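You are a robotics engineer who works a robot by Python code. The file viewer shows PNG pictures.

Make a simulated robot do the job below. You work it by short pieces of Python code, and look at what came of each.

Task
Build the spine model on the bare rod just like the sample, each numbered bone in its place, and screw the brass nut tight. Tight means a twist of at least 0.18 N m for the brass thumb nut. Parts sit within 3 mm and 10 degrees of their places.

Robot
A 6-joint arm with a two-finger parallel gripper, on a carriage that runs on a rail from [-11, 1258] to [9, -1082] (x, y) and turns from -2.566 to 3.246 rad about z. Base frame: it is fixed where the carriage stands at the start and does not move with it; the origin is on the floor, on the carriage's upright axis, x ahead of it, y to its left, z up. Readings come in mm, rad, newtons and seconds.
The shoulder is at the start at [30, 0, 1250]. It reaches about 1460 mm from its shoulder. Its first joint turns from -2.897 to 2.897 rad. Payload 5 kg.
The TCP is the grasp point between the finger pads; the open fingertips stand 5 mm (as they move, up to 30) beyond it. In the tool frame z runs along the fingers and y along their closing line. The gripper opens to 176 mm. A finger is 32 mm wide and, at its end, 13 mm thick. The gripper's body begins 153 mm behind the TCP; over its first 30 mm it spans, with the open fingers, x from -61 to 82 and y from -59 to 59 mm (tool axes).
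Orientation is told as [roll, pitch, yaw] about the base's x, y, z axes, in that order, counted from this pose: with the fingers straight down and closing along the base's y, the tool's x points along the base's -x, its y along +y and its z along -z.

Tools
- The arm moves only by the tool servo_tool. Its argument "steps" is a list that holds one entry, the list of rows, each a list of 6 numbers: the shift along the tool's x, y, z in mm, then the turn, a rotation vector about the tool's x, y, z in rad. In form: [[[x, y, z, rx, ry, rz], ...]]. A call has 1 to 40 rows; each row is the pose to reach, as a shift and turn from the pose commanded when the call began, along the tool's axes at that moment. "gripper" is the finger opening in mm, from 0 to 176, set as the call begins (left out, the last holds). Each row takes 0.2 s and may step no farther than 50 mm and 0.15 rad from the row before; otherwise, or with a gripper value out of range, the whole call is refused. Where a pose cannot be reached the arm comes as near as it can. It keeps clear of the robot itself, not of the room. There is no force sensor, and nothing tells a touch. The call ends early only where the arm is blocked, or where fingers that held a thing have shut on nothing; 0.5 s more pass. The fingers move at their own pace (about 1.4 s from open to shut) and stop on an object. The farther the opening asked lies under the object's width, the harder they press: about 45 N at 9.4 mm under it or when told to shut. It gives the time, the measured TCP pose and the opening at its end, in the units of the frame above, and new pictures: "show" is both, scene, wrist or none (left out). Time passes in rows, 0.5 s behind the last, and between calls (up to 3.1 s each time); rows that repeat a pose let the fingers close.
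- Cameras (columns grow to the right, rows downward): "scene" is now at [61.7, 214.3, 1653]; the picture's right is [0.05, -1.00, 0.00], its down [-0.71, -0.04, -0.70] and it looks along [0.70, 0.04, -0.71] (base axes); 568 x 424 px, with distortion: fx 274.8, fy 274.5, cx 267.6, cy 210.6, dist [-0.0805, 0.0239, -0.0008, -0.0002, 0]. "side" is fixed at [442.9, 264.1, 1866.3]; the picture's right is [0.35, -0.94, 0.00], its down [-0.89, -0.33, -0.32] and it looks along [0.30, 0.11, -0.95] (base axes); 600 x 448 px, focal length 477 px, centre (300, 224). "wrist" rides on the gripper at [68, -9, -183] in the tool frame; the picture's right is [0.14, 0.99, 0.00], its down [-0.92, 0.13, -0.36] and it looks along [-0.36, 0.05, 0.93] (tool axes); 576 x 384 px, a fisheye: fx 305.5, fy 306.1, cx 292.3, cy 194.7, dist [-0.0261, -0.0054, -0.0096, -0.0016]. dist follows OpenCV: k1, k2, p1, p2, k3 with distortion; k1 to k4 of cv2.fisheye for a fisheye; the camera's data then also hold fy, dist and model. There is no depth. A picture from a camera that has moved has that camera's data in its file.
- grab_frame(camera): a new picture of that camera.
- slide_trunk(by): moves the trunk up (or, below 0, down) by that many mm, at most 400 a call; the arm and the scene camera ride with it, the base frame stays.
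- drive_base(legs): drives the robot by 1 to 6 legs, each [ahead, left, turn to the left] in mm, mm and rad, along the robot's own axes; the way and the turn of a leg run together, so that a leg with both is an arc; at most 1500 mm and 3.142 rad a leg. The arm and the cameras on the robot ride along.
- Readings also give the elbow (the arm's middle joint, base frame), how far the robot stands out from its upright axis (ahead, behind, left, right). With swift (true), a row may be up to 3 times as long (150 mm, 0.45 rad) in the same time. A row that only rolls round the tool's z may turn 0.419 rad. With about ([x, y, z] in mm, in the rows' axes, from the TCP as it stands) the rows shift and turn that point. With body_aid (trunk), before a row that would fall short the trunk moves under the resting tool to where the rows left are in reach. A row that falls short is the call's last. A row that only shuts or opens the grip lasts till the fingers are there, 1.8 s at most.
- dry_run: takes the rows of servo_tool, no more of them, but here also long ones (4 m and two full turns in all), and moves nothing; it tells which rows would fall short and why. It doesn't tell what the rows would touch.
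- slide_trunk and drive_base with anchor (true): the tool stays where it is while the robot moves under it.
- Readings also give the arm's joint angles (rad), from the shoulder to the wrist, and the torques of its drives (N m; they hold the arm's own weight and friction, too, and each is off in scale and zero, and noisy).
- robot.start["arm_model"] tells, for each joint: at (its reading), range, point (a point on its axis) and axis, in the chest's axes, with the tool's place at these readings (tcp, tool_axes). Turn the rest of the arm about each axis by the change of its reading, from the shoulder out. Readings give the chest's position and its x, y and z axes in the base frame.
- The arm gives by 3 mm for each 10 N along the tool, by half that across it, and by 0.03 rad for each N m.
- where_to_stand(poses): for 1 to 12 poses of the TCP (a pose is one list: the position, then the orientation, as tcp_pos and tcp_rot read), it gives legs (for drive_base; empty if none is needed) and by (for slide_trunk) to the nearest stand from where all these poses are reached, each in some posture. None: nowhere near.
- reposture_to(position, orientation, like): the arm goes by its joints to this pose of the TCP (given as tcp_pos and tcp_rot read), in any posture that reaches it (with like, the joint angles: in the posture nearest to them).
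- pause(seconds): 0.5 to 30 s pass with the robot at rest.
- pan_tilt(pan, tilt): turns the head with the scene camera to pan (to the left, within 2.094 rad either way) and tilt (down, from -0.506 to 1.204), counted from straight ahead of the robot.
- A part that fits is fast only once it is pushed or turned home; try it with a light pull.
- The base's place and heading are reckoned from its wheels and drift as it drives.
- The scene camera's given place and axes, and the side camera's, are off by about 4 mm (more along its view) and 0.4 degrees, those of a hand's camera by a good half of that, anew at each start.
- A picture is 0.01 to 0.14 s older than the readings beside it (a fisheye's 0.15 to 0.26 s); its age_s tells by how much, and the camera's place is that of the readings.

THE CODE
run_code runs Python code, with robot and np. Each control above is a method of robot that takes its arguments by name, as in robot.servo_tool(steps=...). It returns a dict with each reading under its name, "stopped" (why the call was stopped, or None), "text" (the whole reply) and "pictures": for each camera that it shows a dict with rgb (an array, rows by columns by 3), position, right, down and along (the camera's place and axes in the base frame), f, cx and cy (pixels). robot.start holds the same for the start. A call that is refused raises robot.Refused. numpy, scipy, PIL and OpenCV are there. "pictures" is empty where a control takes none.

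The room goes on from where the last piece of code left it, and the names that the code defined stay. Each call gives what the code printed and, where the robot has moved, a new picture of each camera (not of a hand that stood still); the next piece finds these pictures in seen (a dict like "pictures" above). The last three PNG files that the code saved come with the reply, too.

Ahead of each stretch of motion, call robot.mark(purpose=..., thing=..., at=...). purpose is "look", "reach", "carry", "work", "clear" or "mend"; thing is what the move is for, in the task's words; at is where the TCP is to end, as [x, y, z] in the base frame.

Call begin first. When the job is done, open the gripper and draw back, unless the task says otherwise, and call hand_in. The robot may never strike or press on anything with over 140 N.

Request:
begin()

```text
The code runs in /workdir/runs/start0.
time: 0.0
tcp_pos: [651.1, -5.2, 1108.9]
tcp_rot: [-0.001, 0.0, 0.0]
width: 176.1
joint angles: [0.009, 0.459, 0.0, 2.108, 0.0, 0.574, -0.009]
joint torques: [-12.97, -45.45, 2.75, -17.87, -0.06, 0.59, 0.27]
elbow: [359.7, -4.7, 1812.6]
trunk travel left (down, up): [-217.0, 133.0]
robot x, y, heading: [-2.8, 2.3, -0.0]
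stands out: [712.0, 247.0, 1489.0, 1313.0]
chest position: [-0.1, -0.2, 1250.2]
chest axes: [[1.0, 0.0, 0.0], [0.0, 1.0, 0.0], [0.0, 0.0, 1.0]]
head pan, tilt: [0.052, 0.792]
at 0 s; pictures: scene, wrist, side
```

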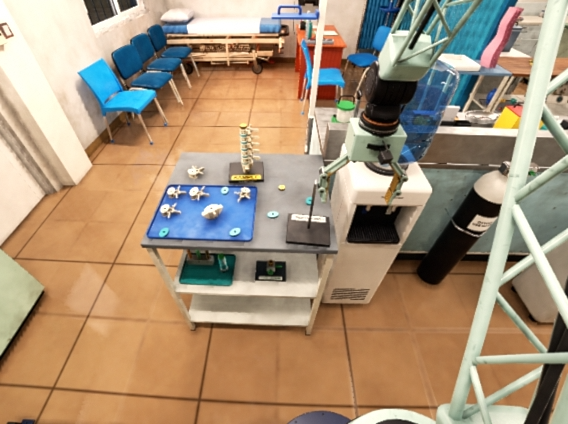

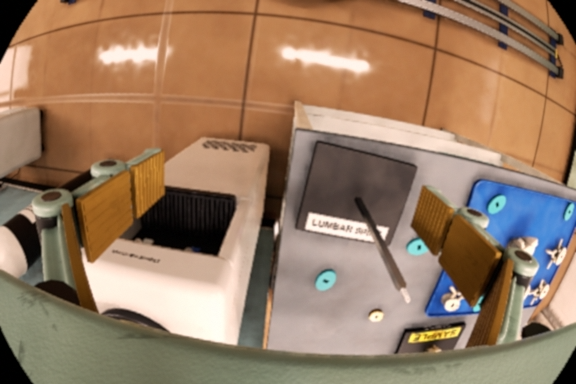

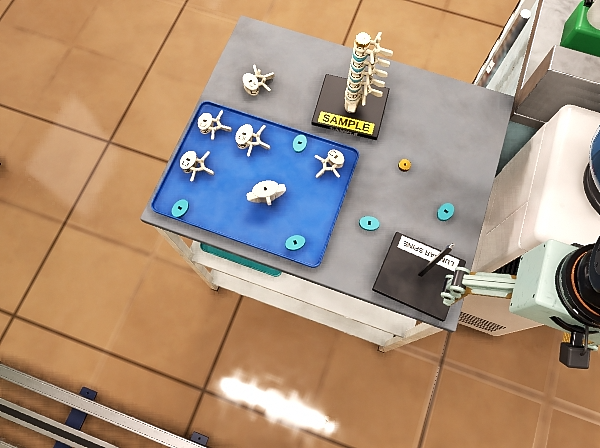

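```python
from PIL import Image
import cv2, json
print(robot.start.keys())
for k,v in robot.start.items():
    if k not in('pictures',): print(k, v)
for n,p in robot.start['pictures'].items():
    print(n,{k:v for k,v in p.items() if k!='rgb'})
def crop(img,box,s,name):
    im=Image.fromarray(img).crop(box); im=im.resize((int(im.width*s),int(im.height*s)),Image.LANCZOS); im.save(name)
P=robot.start['pictures']
crop(P['side']['rgb'],(130,10,520,340),3.5,'a.png')
crop(P['side']['rgb'],(300,20,410,145),9,'b.png')
crop(P['scene']['rgb'],(135,110,345,260),6,'c.png')
```

```text
dict_keys(['stopped', 'text', 'time', 'tcp_pos', 'tcp_rot', 'width', 'joint angles', 'joint torques', 'elbow', 'trunk travel left (down, up)', 'robot x, y, heading', 'stands out', 'chest position', 'chest axes', 'head pan, tilt', 'pictures', 'arm_model'])
stopped None
text time: 0.0
tcp_pos: [651.1, -5.2, 1108.9]
tcp_rot: [-0.001, 0.0, 0.0]
width: 176.1
joint angles: [0.009, 0.459, 0.0, 2.108, 0.0, 0.574, -0.009]
joint torques: [-12.97, -45.45, 2.75, -17.87, -0.06, 0.59, 0.27]
elbow: [359.7, -4.7, 1812.6]
trunk travel left (down, up): [-217.0, 133.0]
robot x, y, heading: [-2.8, 2.3, -0.0]
stands out: [712.0, 247.0, 1489.0, 1313.0]
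chest position: [-0.1, -0.2, 1250.2]
chest axes: [[1.0, 0.0, 0.0], [0.0, 1.0, 0.0], [0.0, 0.0, 1.0]]
head pan, tilt: [0.052, 0.792]
time 0.0
tcp_pos [651.1, -5.2, 1108.9]
tcp_rot [-0.001, 0.0, 0.0]
width 176.1
joint angles [0.009, 0.459, 0.0, 2.108, 0.0, 0.574, -0.009]
joint torques [-12.97, -45.45, 2.75, -17.87, -0.06, 0.59, 0.27]
elbow [359.7, -4.7, 1812.6]
trunk travel left (down, up) [-217.0, 133.0]
robot x, y, heading [-2.8, 2.3, -0.0]
stands out [712.0, 247.0, 1489.0, 1313.0]
chest position [-0.1, -0.2, 1250.2]
chest axes [[1.0, 0.0, 0.0], [0.0, 1.0, 0.0], [0.0, 0.0, 1.0]]
head pan, tilt [0.052, 0.792]
arm_model {'at': [0.00925, 0.45815, 0.0, 2.10871, 0.0, 0.57474, -0.00942], 'range': [[-2.86234, 2.86234], [-1.46608, 2.05949], [0.0, 0.0], [0.03491, 2.56563], [-2.86234, 2.86234], [-2.00713, 2.00713], [-3.00197, 3.00197]], 'point': [[30.0, 0.0, -178.0], [30.0, 0.0, 0.0], [116.2, -0.8, 174.8], [357.7, -3.0, 562.7], [477.3, -4.2, 460.8], [651.2, -5.8, 192.3], [651.2, -5.8, 122.3]], 'axis': [[0.0, 0.0, -1.0], [0.0093, 1.0, 0.0], [0.0, 0.0, 0.0], [0.0093, 1.0, 0.0], [0.5436, -0.0051, -0.8393], [0.0093, 1.0, 0.0], [0.0, 0.0, -1.0]], 'slides': [False, False, False, False, False, False, False], 'tcp': [651.1, -5.8, -140.7], 'tool_axes': [[-1.0, -0.0001, 0.0], [-0.0001, 1.0, 0.0], [0.0, 0.0, -1.0]]}
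scene {'position': array([  61.7,  214.3, 1653. ]), 'right': array([ 0.0519, -0.9986,  0.    ]), 'down': array([-0.7109, -0.037 , -0.7023]), 'along': array([ 0.7013,  0.0365, -0.7119]), 'f': 274.8, 'cx': 267.6, 'cy': 210.6, 'fy': 274.5, 'dist': array([-0.0805,  0.0239, -0.0008, -0.0002,  0.    ]), 'model': 'radial', 'age_s': 0.116}
wrist {'position': array([ 583.9,  -15.5, 1293.4]), 'right': array([-0.1375,  0.9905, -0.002 ]), 'down': array([0.9232, 0.1289, 0.3623]), 'along': array([ 0.3591,  0.0479, -0.9321]), 'f': 305.5, 'cx': 292.3, 'cy': 194.7, 'fy': 306.1, 'dist': array([-0.0261, -0.0054, -0.0096, -0.0016]), 'model': 'fisheye', 'age_s': 0.212}
side {'position': array([ 442.9,  264.1, 1866.3]), 'right': array([ 0.347 , -0.9379,  0.    ]), 'down': array([-0.8884, -0.3287, -0.3204]), 'along': array([ 0.3005,  0.1112, -0.9473]), 'f': 476.9, 'cx': 300.0, 'cy': 224.0, 'age_s': 0.124}
at 0 s; pictures: a.png, b.png, c.png
```

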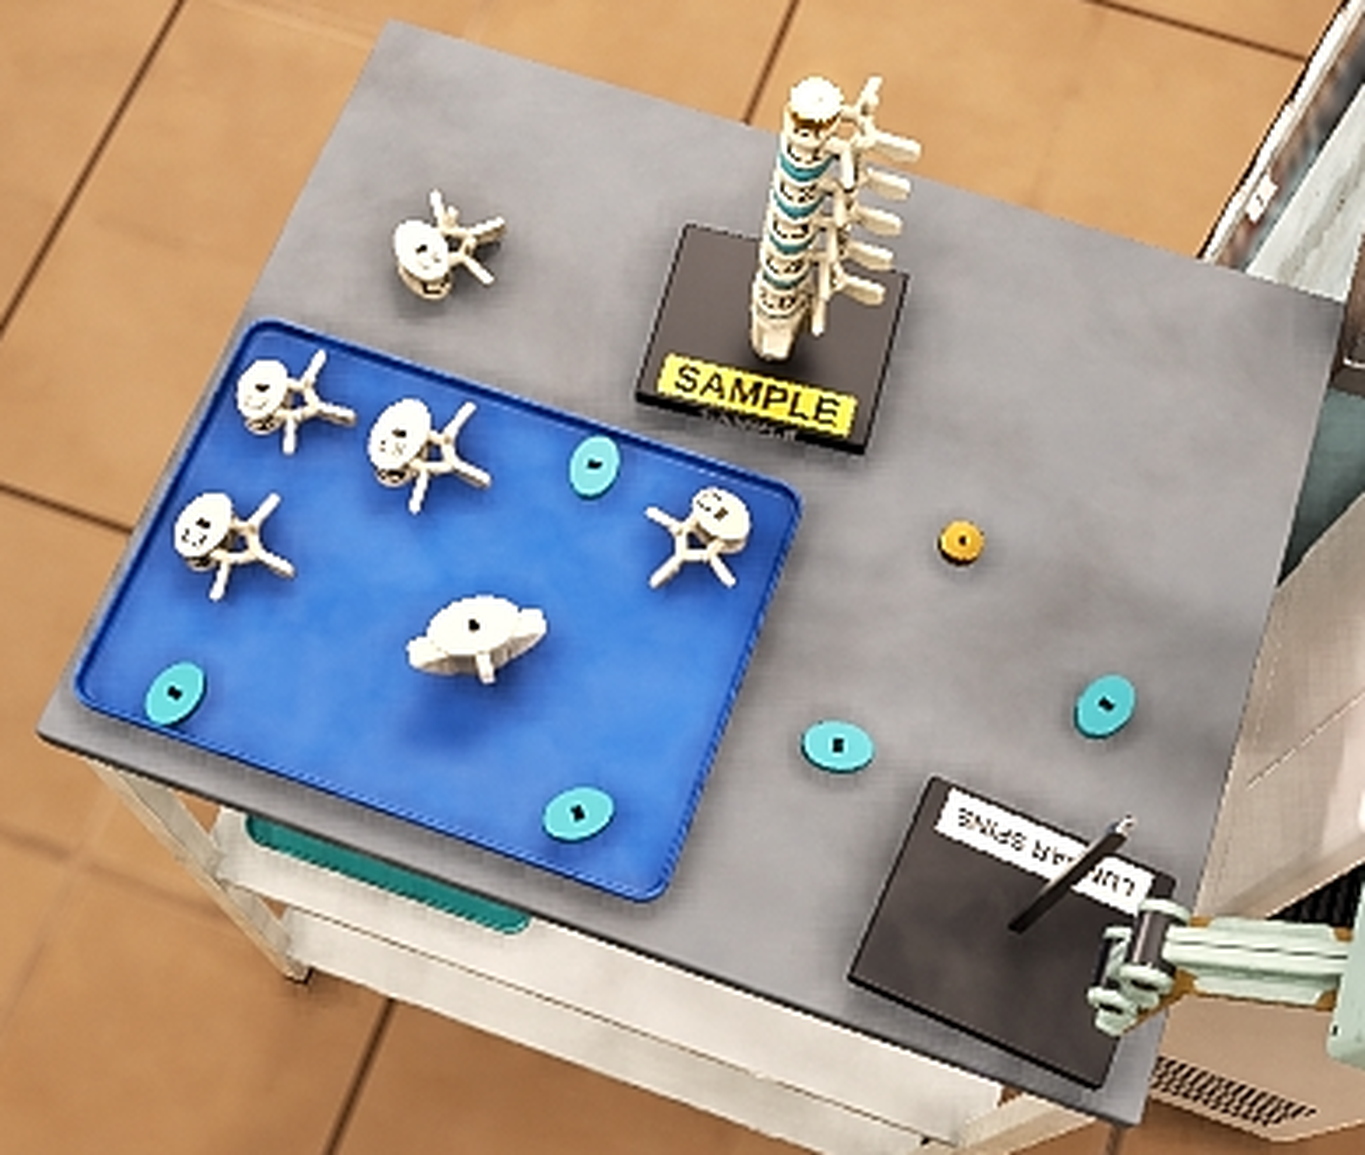

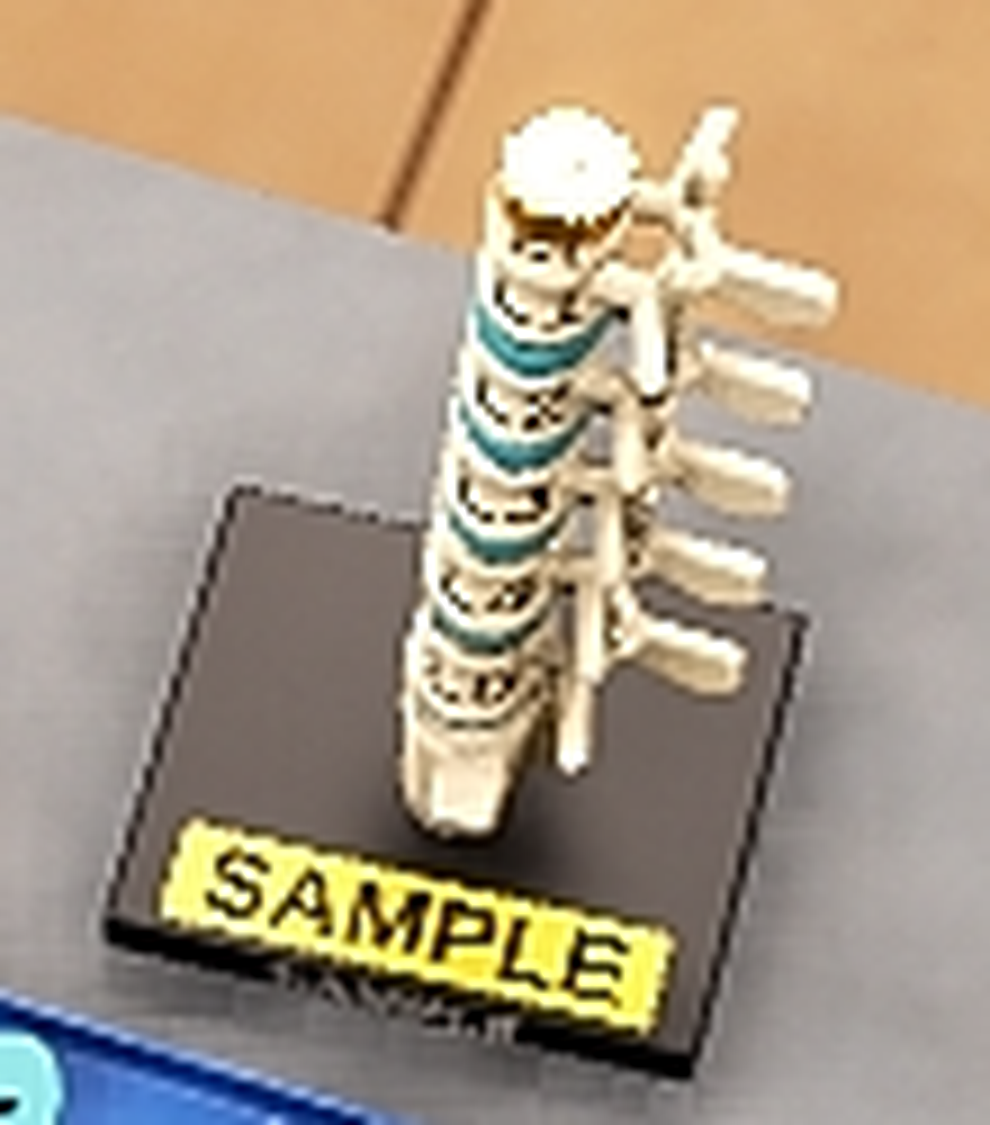

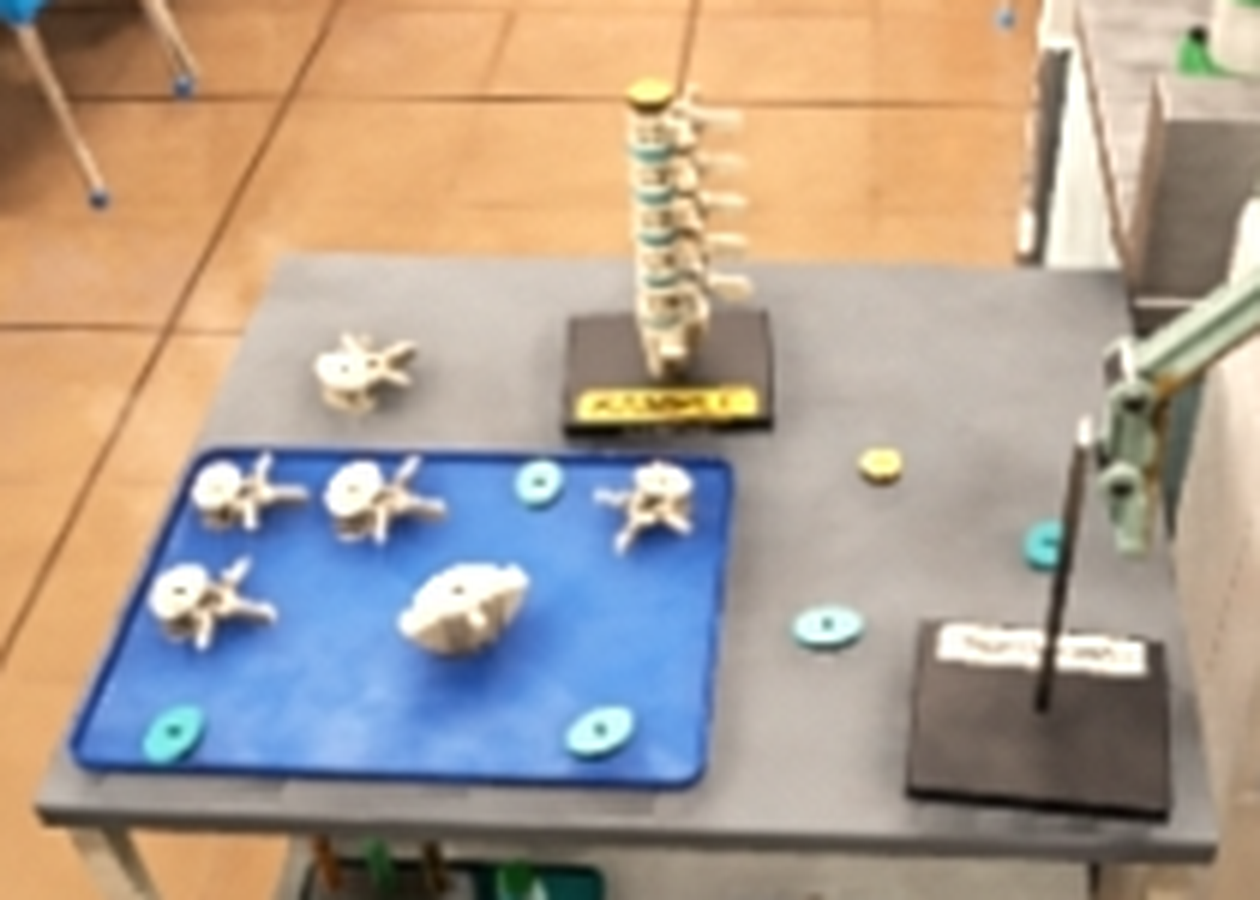

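```python
from scipy.spatial.transform import Rotation as Rot
from scipy.optimize import least_squares
def camR(c): return np.array([c['right'],c['down'],c['along']]).T
def Kof(c): return np.array([[c['f'],0,c['cx']],[0,c.get('fy',c['f']),c['cy']],[0,0,1.]])
def ray(c,u,v):
    m=c.get('model')
    pt=np.array([[[u,v]]],float)
    if m=='fisheye': xy=cv2.fisheye.undistortPoints(pt,Kof(c),np.array(c['dist'],float))[0,0]
    elif m: xy=cv2.undistortPoints(pt,Kof(c),np.array(c['dist'],float))[0,0]
    else: xy=np.array([(u-c['cx'])/c['f'],(v-c['cy'])/c['f']])
    d=camR(c)@np.array([xy[0],xy[1],1.]); return d/np.linalg.norm(d)
def proj(c,Pw):
    Pw=np.atleast_2d(np.array(Pw,float))
    q=(Pw-c['position'])@camR(c)
    m=c.get('model')
    if m=='fisheye':
        r=np.hypot(q[:,0],q[:,1]); th=np.arctan2(r,q[:,2]); k=c['dist']
        td=th*(1+k[0]*th**2+k[1]*th**4+k[2]*th**6+k[3]*th**8)
        s=td/np.maximum(r,1e-9)
        return np.c_[c['f']*q[:,0]*s+c['cx'],c['fy']*q[:,1]*s+c['cy']]
    if m: return cv2.projectPoints(q,np.zeros(3),np.zeros(3),Kof(c),np.array(c['dist'],float))[0][:,0]
    return np.c_[c['f']*q[:,0]/q[:,2]+c['cx'],c['f']*q[:,1]/q[:,2]+c['cy']]
def onz(c,u,v,z):
    d=ray(c,u,v); return c['position']+d*(z-c['position'][2])/d[2]
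def tri(obs):
    A=np.zeros((3,3));b=np.zeros(3)
    for c,u,v in obs:
        d=ray(c,u,v); M=np.eye(3)-np.outer(d,d); A+=M; b+=M@c['position']
    X=np.linalg.solve(A,b)
    return X,[np.round(proj(c,X)[0]-[u,v],2) for c,u,v in obs]
def avg(cam,n=8):
    fr=[robot.grab_frame(camera=cam) for i in range(n)]
    ps=[f['pictures'][cam] for f in fr]
    c=dict(ps[-1]); c['rgb']=np.clip(np.mean([p['rgb'].astype(float) for p in ps],0)+.5,0,255).astype(np.uint8)
    c['std']=np.std([p['rgb'].astype(float) for p in ps],0).mean()
    return c
r=robot.grab_frame(camera='side'); print(r['text'], r.keys())
S0=avg('side');C0=avg('scene');W0=avg('wrist')
print(S0['std'],C0['std'],W0['std'])
print(robot.grab_frame(camera='side')['text'])
crop(S0['rgb'],(170,55,290,190),9,'a.png')
crop(W0['rgb'],(270,120,576,360),4.5,'b.png')
crop(S0['rgb'],(235,125,355,215),10,'c.png')
```

```text
taken dict_keys(['stopped', 'text', 'taken', 'pictures'])
0.7017807875157946 0.726715466031025 4.826477347153967
taken
at 0 s; pictures: a.png, b.png, c.png
```

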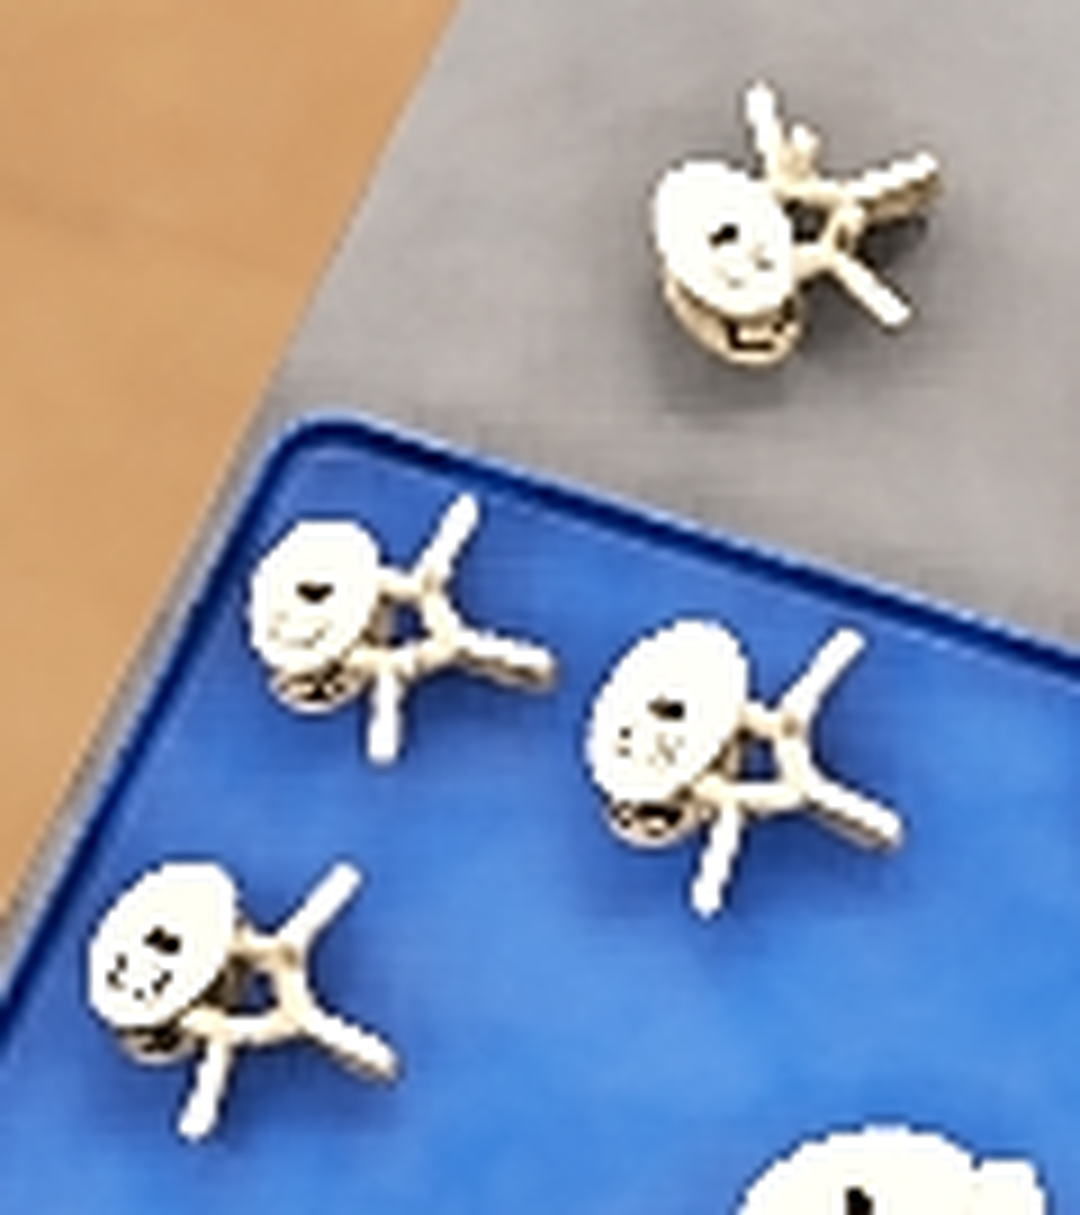

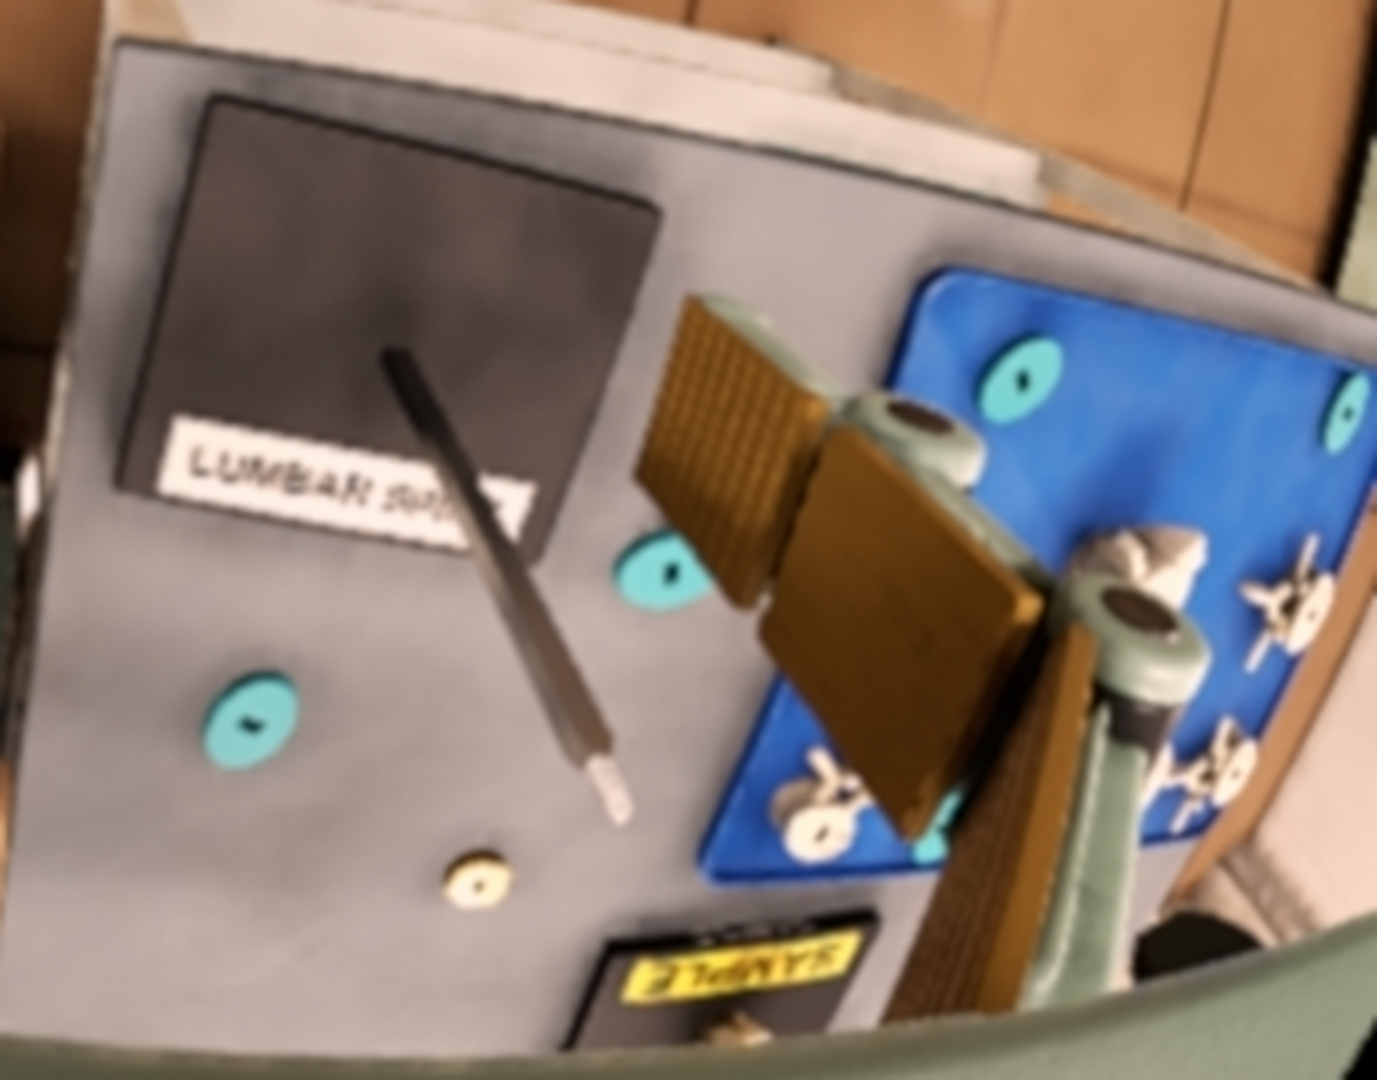

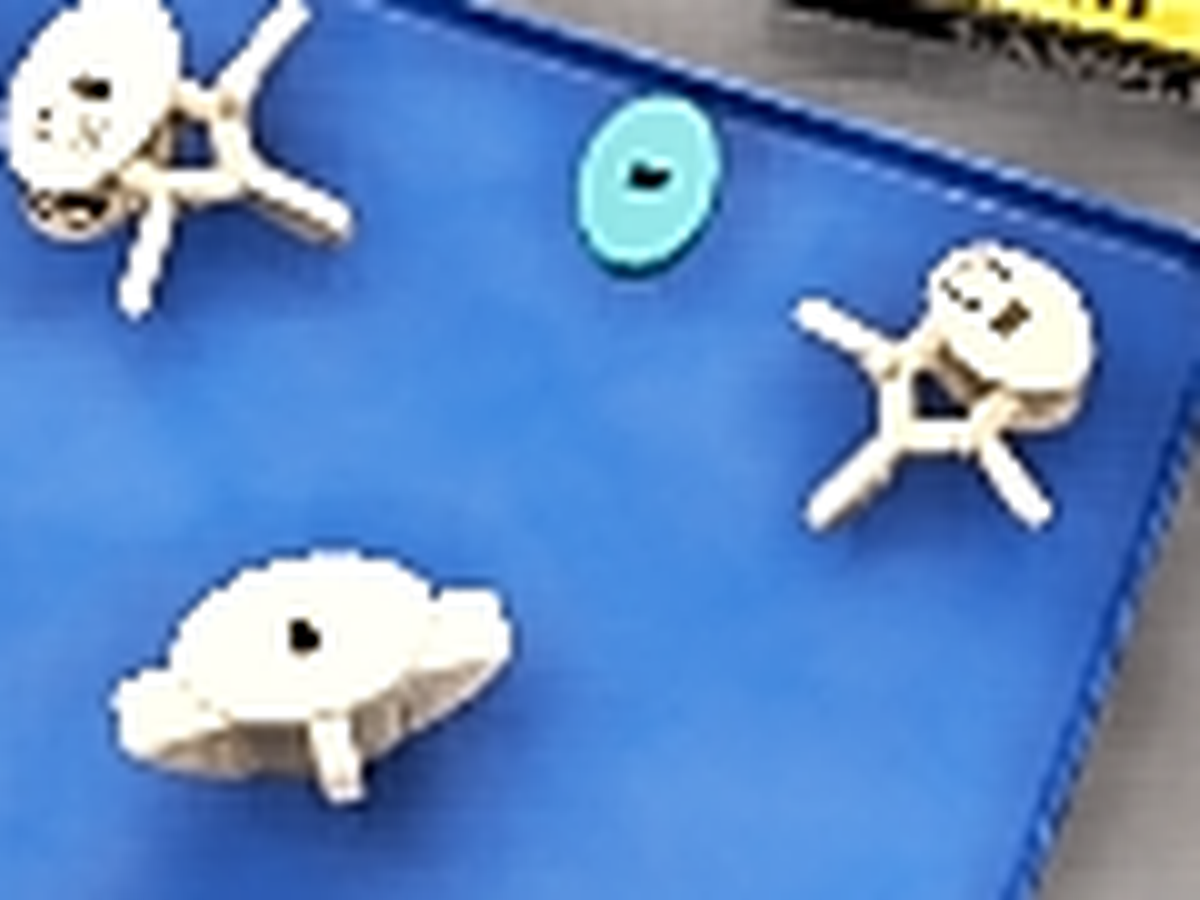

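```python
def cp(x0,y0,s,X,Y): return (x0+X/s-.5,y0+Y/s-.5)
s_=lambda X,Y:(S0,*cp(130,10,3.5,X,Y)); c_=lambda X,Y:(C0,*cp(135,110,6,X,Y)); w_=lambda X,Y:(W0,*cp(270,120,4.5,X,Y))
F={
'dA':[s_(1105,705),w_(251,722),c_(1047,545)],
'dB':[s_(838,745),w_(670,571),c_(827,624)],
'dC':[s_(577,812),w_(1022,380),c_(600,730)],
'dD':[s_(174,692),w_(1348,412),c_(173,731)],
'dE':[s_(594,464),c_(539,481)],
'nut':[s_(963,540),w_(478,885),c_(880,461)],
'rodtop':[s_(1129,822),w_(622,815),c_(1086,422)],
'rodbase':[s_(1016,926),w_(394,357),c_(1041,708)],
'b1':[s_(933,777),w_(536,566),c_(920,620)],
'b2':[s_(849,975),w_(662,211),c_(907,787)],
'b3':[s_(1101,1085),w_(212,100),c_(1170,806)],
'b4':[s_(1176,880),w_(116,487),c_(1163,638)],
't1':[s_(38,733),c_(36,802)],
't2':[s_(1143,1122),c_(1217,843),w_(114,42)],
't3':[s_(389,20),c_(284,255)],
'sac':[s_(474,625),c_(457,590)],
'vR':[s_(720,513),c_(662,480),w_(822,833)],
'vT':[s_(422,248),c_(343,368)],
'vA':[s_(262,387),c_(217,484)],
'vB':[s_(400,434),c_(354,487)],
'vC':[s_(203,524),c_(180,590)],
'stop':[s_(816,98),c_(650,90)],
'sb1':[s_(635,394),c_(562,423)],
'sb2':[s_(865,444),c_(774,415)],
'sb3':[s_(686,224),c_(568,317)],
}
for k,o in F.items():
    X,res=tri(o); print(k,X.round(1),res, tri(o[:2])[0].round(1) if len(o)>2 else '')
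```

```text
dA [900.3  86.3 868.1] [array([0.77, 0.45]), array([0.38, 1.61]), array([-0.26,  0.61])] [904.5  86.9 858.6]
dB [814.8 236.8 869.8] [array([1.14, 0.66]), array([0.36, 1.67]), array([-0.53,  0.59])] [817.3 239.7 861.5]
dC [715.  374.7 872.8] [array([1.35, 1.01]), array([0.05, 1.28]), array([-0.88,  0.27])] [716.  378.9 867.2]
dD [700.5 643.  872.2] [array([1.25, 1.11]), array([-0.09,  1.01]), array([-0.94,  0.08])] [701.  648.  868.6]
dE [946.8 450.  873.4] [array([1.01, 0.22]), array([-0.58,  0.02])] 
nut [979.2 204.  871.4] [array([0.79, 0.26]), array([0.28, 1.53]), array([-0.3 ,  0.72])] [982.7 205.7 863.9]
rodtop [ 735.9  102.6 1111.2] [array([1.67, 0.7 ]), array([-0.01,  1.53]), array([-0.92,  0.43])] [ 737.7  104.6 1107.1]
rodbase [737.  101.8 883.9] [array([1.38, 0.83]), array([0.41, 1.38]), array([-0.65,  0.39])] [739.8 103.5 873.6]
b1 [812.  175.6 879.6] [array([1.13, 0.48]), array([0.57, 1.59]), array([-0.41,  0.63])] [814.8 177.6 870.6]
b2 [675.  185.2 878.6] [array([1.9 , 1.08]), array([0.4 , 1.42]), array([-1.02,  0.37])] [676.6 188.8 868.8]
b3 [662.3  29.6 885.9] [array([1.73, 1.13]), array([1.18, 1.83]), array([-0.55,  0.45])] [665.   29.5 869.6]
b4 [796.7  19.4 886.4] [array([1.29, 0.99]), array([1.07, 2.59]), array([-0.29,  0.75])] [803.7  18.3 867.1]
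t1 [650.4 718.3 858.9] [array([1.47, 0.21]), array([-0.92, -0.01])] 
t2 [653.   -2.1 865.5] [array([0.63, 1.53]), array([-0.15,  0.22]), array([0.78, 2.32])] [656.4  -2.3 861.9]
t3 [1249.7  726.   858.9] [array([0.79, 0.22]), array([-0.43, -0.02])] 
sac [797.6 474.4 909.5] [array([0.96, 0.2 ]), array([-0.57,  0.01])] 
vR [934.  358.3 887. ] [array([0.82, 0.53]), array([-0.51,  0.47]), array([-0.01,  1.25])] [933.3 358.1 890. ]
vT [1054.9  617.6  887.3] [array([0.54, 0.14]), array([-0.31, -0.  ])] 
vA [916.7 675.5 887.5] [array([0.95, 0.21]), array([-0.56, -0.02])] 
vB [914.3 574.4 890.9] [array([0.97, 0.21]), array([-0.56, -0.  ])] 
vC [811.5 670.1 885.7] [array([1.34, 0.26]), array([-0.8 , -0.03])] 
stop [1080.   369.5 1111.4] [array([0.83, 0.19]), array([-0.43,  0.02])] 
sb1 [1000.1  440.4  884.2] [array([1.01, 0.23]), array([-0.57,  0.02])] 
sb2 [1017.9  284.8  883.5] [array([1.03, 0.23]), array([-0.56,  0.05])] 
sb3 [1144.3  456.6  876.2] [array([0.1 , 0.04]), array([-0.07,  0.01])]
at 0 s; pictures: none, as the robot has not moved
```

```python
from PIL import ImageDraw
def ortho(c,x0,y0,z,half,s=6,grid=10,interp=cv2.INTER_CUBIC):
    n=int(2*half*s)
    jj,ii=np.meshgrid(np.arange(n),np.arange(n))
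    X=x0+half-(ii+.5)/s; Y=y0+half-(jj+.5)/s
    uv=proj(c,np.c_[X.ravel(),Y.ravel(),np.full(n*n,z)]).astype(np.float32)
    im=cv2.remap(c['rgb'],uv[:,0].reshape(n,n),uv[:,1].reshape(n,n),interp)
    im=Image.fromarray(im)
    if grid:
        d=ImageDraw.Draw(im)
        for a in np.arange(-(half//grid)*grid,half+.1,grid):
            for b in np.arange(-(half//grid)*grid,half+.1,grid):
                u=(half-b)*s; v=(half-a)*s; r=3 if a==0 and b==0 else 1
                d.ellipse([u-r,v-r,u+r,v+r],fill=(255,0,0))
    return im
def sheet(ims,cols,name):
    w=max(i.width for i in ims);h=max(i.height for i in ims)
    rows=(len(ims)+cols-1)//cols
    S=Image.new('RGB',(w*cols,h*rows))
    for k,i in enumerate(ims): S.paste(i,((k%cols)*w,(k//cols)*h))
    S.save(name)
ortho(S0,950,370,868,380,s=1.8,grid=50).save('a.png')
# disc ellipse fits in side view
for k in ['dA','dB','dC','dD','dE']:
    p=onz(*F[k][0],868 if k in('dA','dB') else 870)
    im=np.array(ortho(S0,p[0],p[1],p[2],30,s=8,grid=0)).astype(float)
    hsv=cv2.cvtColor(im.astype(np.uint8),cv2.COLOR_RGB2HSV)
    m=((hsv[...,0]>80)&(hsv[...,0]<98)&(hsv[...,1]>50)&(im[...,1]>185)).astype(np.uint8)
    cs,_=cv2.findContours(m,cv2.RETR_EXTERNAL,cv2.CHAIN_APPROX_NONE); cc=max(cs,key=cv2.contourArea)
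    e=cv2.fitEllipse(cc); print(k,p.round(1),np.array(e[0])/8-30,np.array(e[1])/8,e[2])
print({k:v for k,v in W0.items() if k!='rgb'})
crop(C0['rgb'],(222,118,272,188),16,'b.png')
crop(C0['rgb'],(195,195,230,228),24,'c.png')
```

```text
dA [900.8  88.2 868. ] [ 0.49876785 -0.48715019] [29.65089798 43.93707275] 20.4669132232666
dB [816.1 239.6 868. ] [ 0.30389404 -0.23405647] [31.09598351 43.80115128] 77.5762710571289
dC [716.9 378.6 870. ] [0.98265648 0.7471981 ] [29.88930702 42.90269089] 50.4185676574707
dD [702.5 647.6 870. ] [0.97568893 0.68505478] [29.72040749 43.33813095] 12.581815719604492
dE [948.2 453.  870. ] [0.61047935 0.85878754] [30.0657177  44.11216736] 176.62689208984375
{'position': array([ 583.9,  -15.5, 1293.4]), 'right': array([-0.1375,  0.9905, -0.002 ]), 'down': array([0.9232, 0.1289, 0.3623]), 'along': array([ 0.3591,  0.0479, -0.9321]), 'f': 305.5, 'cx': 292.3, 'cy': 194.7, 'fy': 306.1, 'dist': array([-0.0261, -0.0054, -0.0096, -0.0016]), 'model': 'fisheye', 'age_s': 0.212, 'std': np.float64(4.826477347153967)}
at 0 s; pictures: a.png, b.png, c.png
```

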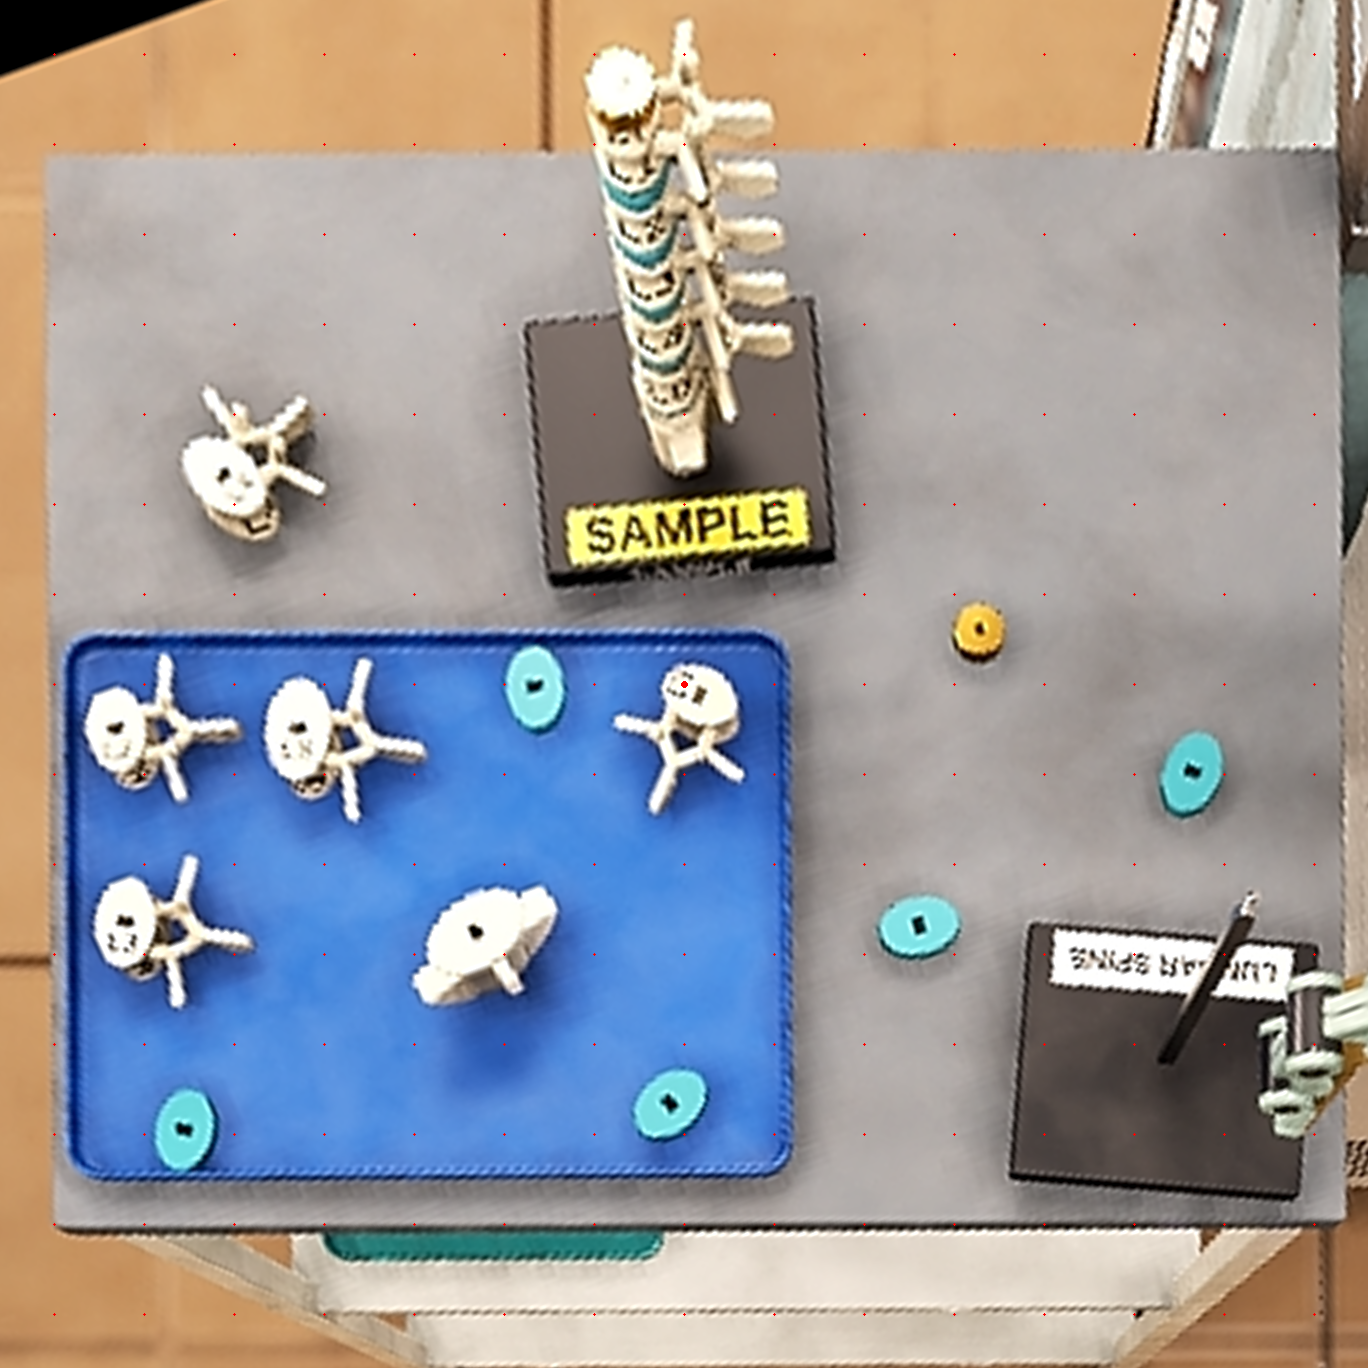

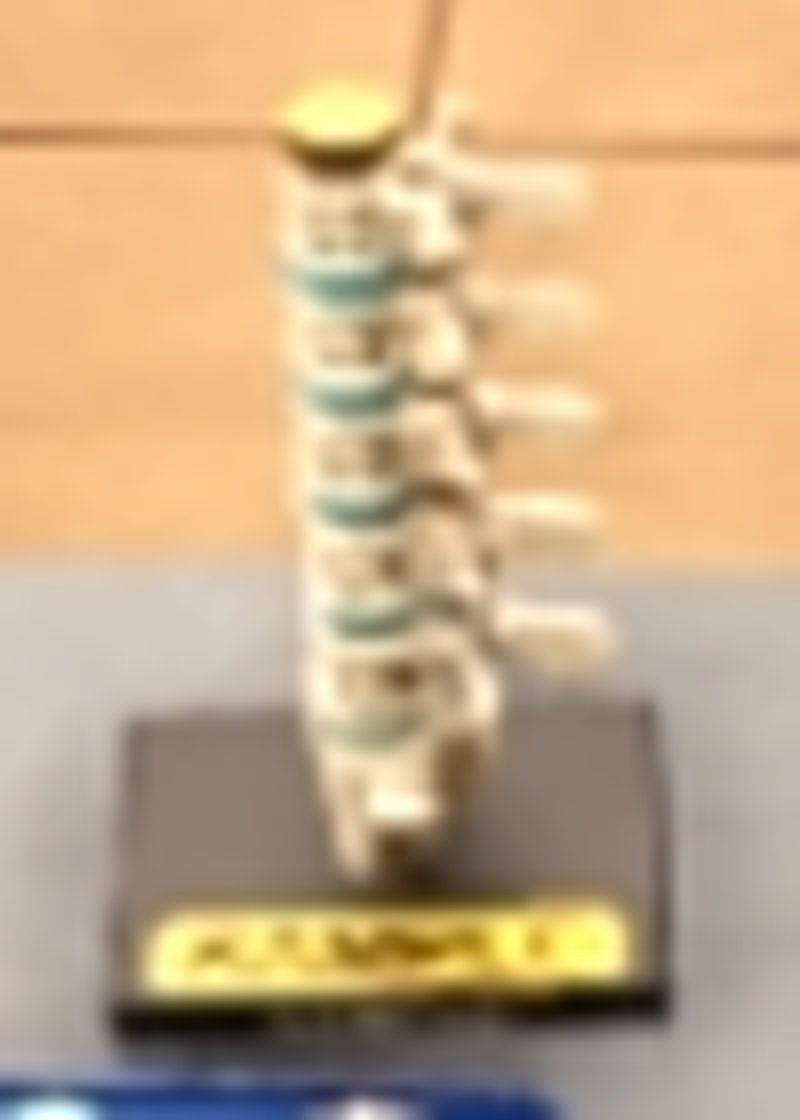

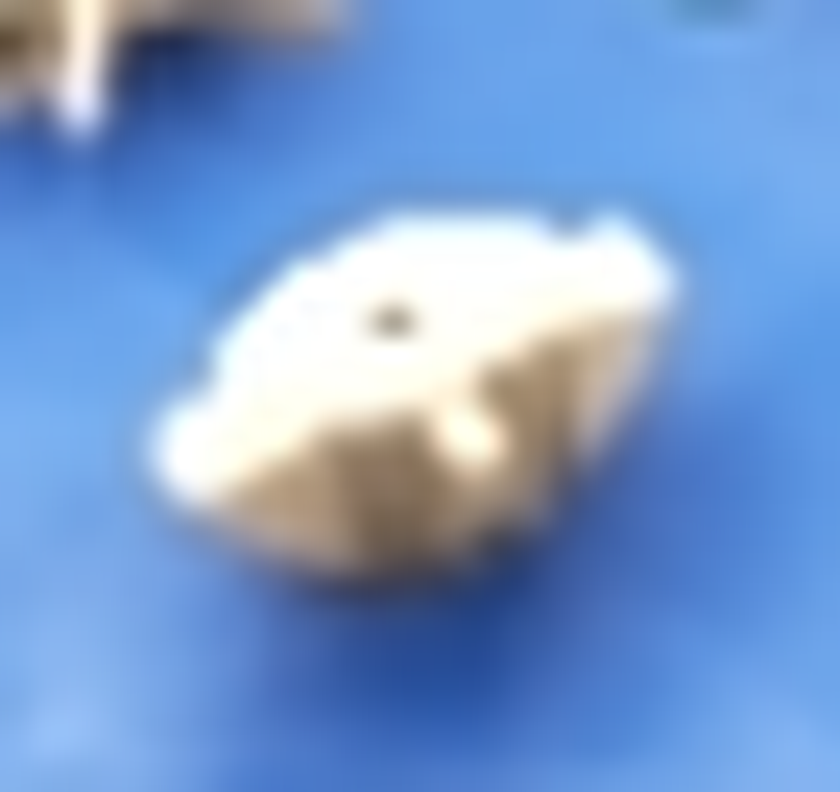

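```python
from scipy.interpolate import PchipInterpolator
R0=np.diag([-1.,1,-1])
def RT(yaw,tilt=0.):
    # tilt>0: hand leans to the camera's side
    return Rot.from_euler('z',yaw,degrees=True).as_matrix()@Rot.from_euler('y',-tilt,degrees=True).as_matrix()@R0
cmd=np.array([651.1,-5.6,1109.3,0.,0.])   # x y z yaw tilt
LOG=[]
def plan(wps,vmax=42.,wmax=0.135,minrows=1):
    Q=np.array([cmd]+[np.array(w,float) for w in wps])
    def cost(a,b): return max(np.linalg.norm(a[:3]-b[:3])/vmax,np.radians(np.hypot(a[3]-b[3],a[4]-b[4]))/wmax)
    t=np.r_[0,np.cumsum([max(cost(Q[i],Q[i+1]),1e-4) for i in range(len(Q)-1)])]
    f=PchipInterpolator(t,Q); tt=np.linspace(0,t[-1],600); D=f(tt)
    L=np.r_[0,np.cumsum([cost(D[i],D[i+1])+1e-12 for i in range(len(D)-1)])]
    n=minrows
    while True:
        w=np.ones(n)
        if n>=3: w[0]=w[-1]=.5
        if n>=7: w[0]=w[-1]=.35; w[1]=w[-2]=.75
        if w.sum()>=L[-1]: break
        n+=1
    return f(np.interp(np.cumsum(w)/w.sum()*L[-1],L,tt))
def torows(path):
    Rc=RT(cmd[3],cmd[4])
    return [[float(v) for v in np.r_[Rc.T@(q[:3]-cmd[:3]),Rot.from_matrix(Rc.T@RT(q[3],q[4])).as_rotvec()]] for q in path]
def run(path,grip=None,tag='',navg=10):
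    global cmd
    kw={} if grip is None else {'gripper':float(grip)}
    r=robot.servo_tool(steps=[torows(path)],**kw)
    cmd=np.array(path[-1],float)
    W=avg('wrist',navg) if navg else None
    LOG.append(dict(tag=tag,cmd=cmd.copy(),r=r,W=W))
    print(len(LOG)-1,tag,'rows',len(path),'stopped',r['stopped'],'t',r['time'],'cmd',cmd.round(2),'err',(np.array(r['tcp_pos'])-cmd[:3]).round(1),'rot',np.degrees(r['tcp_rot']).round(2),'w',r['width'],'tq',r['joint torques'])
    if r['stopped']: print(r['text'])
    return W
def go(wps,grip=None,tag='',navg=10,**kw): return run(plan(wps,**kw),grip,tag,navg)
print(RT(0,25)@[68,-9,-183])
robot.mark(purpose='reach',thing='sacrum (bottom bone)',at=[795,472,920])
W1=go([[660,12,1150,0,3],[695,110,1150,5,12]],tag='pass rod')
print(LOG[-1]['r']['text'])
print({k:v for k,v in W1.items() if k!='rgb'})
def zoom(c,P,half,s,name=None):
    u,v=proj(c,P)[0]; x0,y0=int(u-half),int(v-half)
    im=Image.fromarray(c['rgb']).crop((x0,y0,x0+2*half,y0+2*half)); im=im.resize((int(im.width*s),int(im.height*s)),Image.BICUBIC)
    print('zoom origin',x0,y0,'s',s)
    if name: im.save(name)
    return im
zoom(W1,[738,104,1085],35,14,'a.png')
crop(W1['rgb'],(0,0,576,384),2.5,'b.png')
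```

```text
[-138.96807142   -9.          137.11628323]
0 pass rod rows 5 stopped None t 1.5 cmd [ 695.  110. 1150.    5.   12.] err [-0.2  0.2  3.4] rot [ -0.34 -11.86   5.1 ] w 176.1 tq [-12.54, -41.62, 2.17, -19.43, -0.89, 0.03, 0.82]
time: 1.5
tcp_pos: [694.8, 110.2, 1153.4]
tcp_rot: [-0.006, -0.207, 0.089]
width: 176.1
joint angles: [-0.176, 0.396, 0.0, 2.115, -0.059, 0.424, 0.141]
joint torques: [-12.54, -41.62, 2.17, -19.43, -0.89, 0.03, 0.82]
elbow: [317.7, 51.7, 1834.2]
joints allow a turn about the tool's z of: [2.793, -3.142]
trunk travel left (down, up): [-217.0, 133.0]
robot x, y, heading: [-2.8, 2.2, -0.0]
stands out: [721.0, 247.0, 1490.0, 1313.0]
chest position: [-0.4, -0.4, 1250.2]
chest axes: [[1.0, -0.0002, 0.0003], [0.0002, 1.0, 0.0001], [-0.0003, -0.0001, 1.0]]
head pan, tilt: [0.052, 0.792]
{'position': array([ 591.8,   92.5, 1318.4]), 'right': array([-0.2198,  0.9751, -0.0276]), 'down': array([0.8134, 0.1989, 0.5466]), 'along': array([ 0.5385,  0.0977, -0.8369]), 'f': 305.5, 'cx': 292.3, 'cy': 194.7, 'fy': 306.1, 'dist': array([-0.0261, -0.0054, -0.0096, -0.0016]), 'model': 'fisheye', 'age_s': 0.226, 'std': np.float64(3.9823756816108977)}
zoom origin 241 152 s 14
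at 2 s; pictures: scene, wrist, side, a.png, b.png
```

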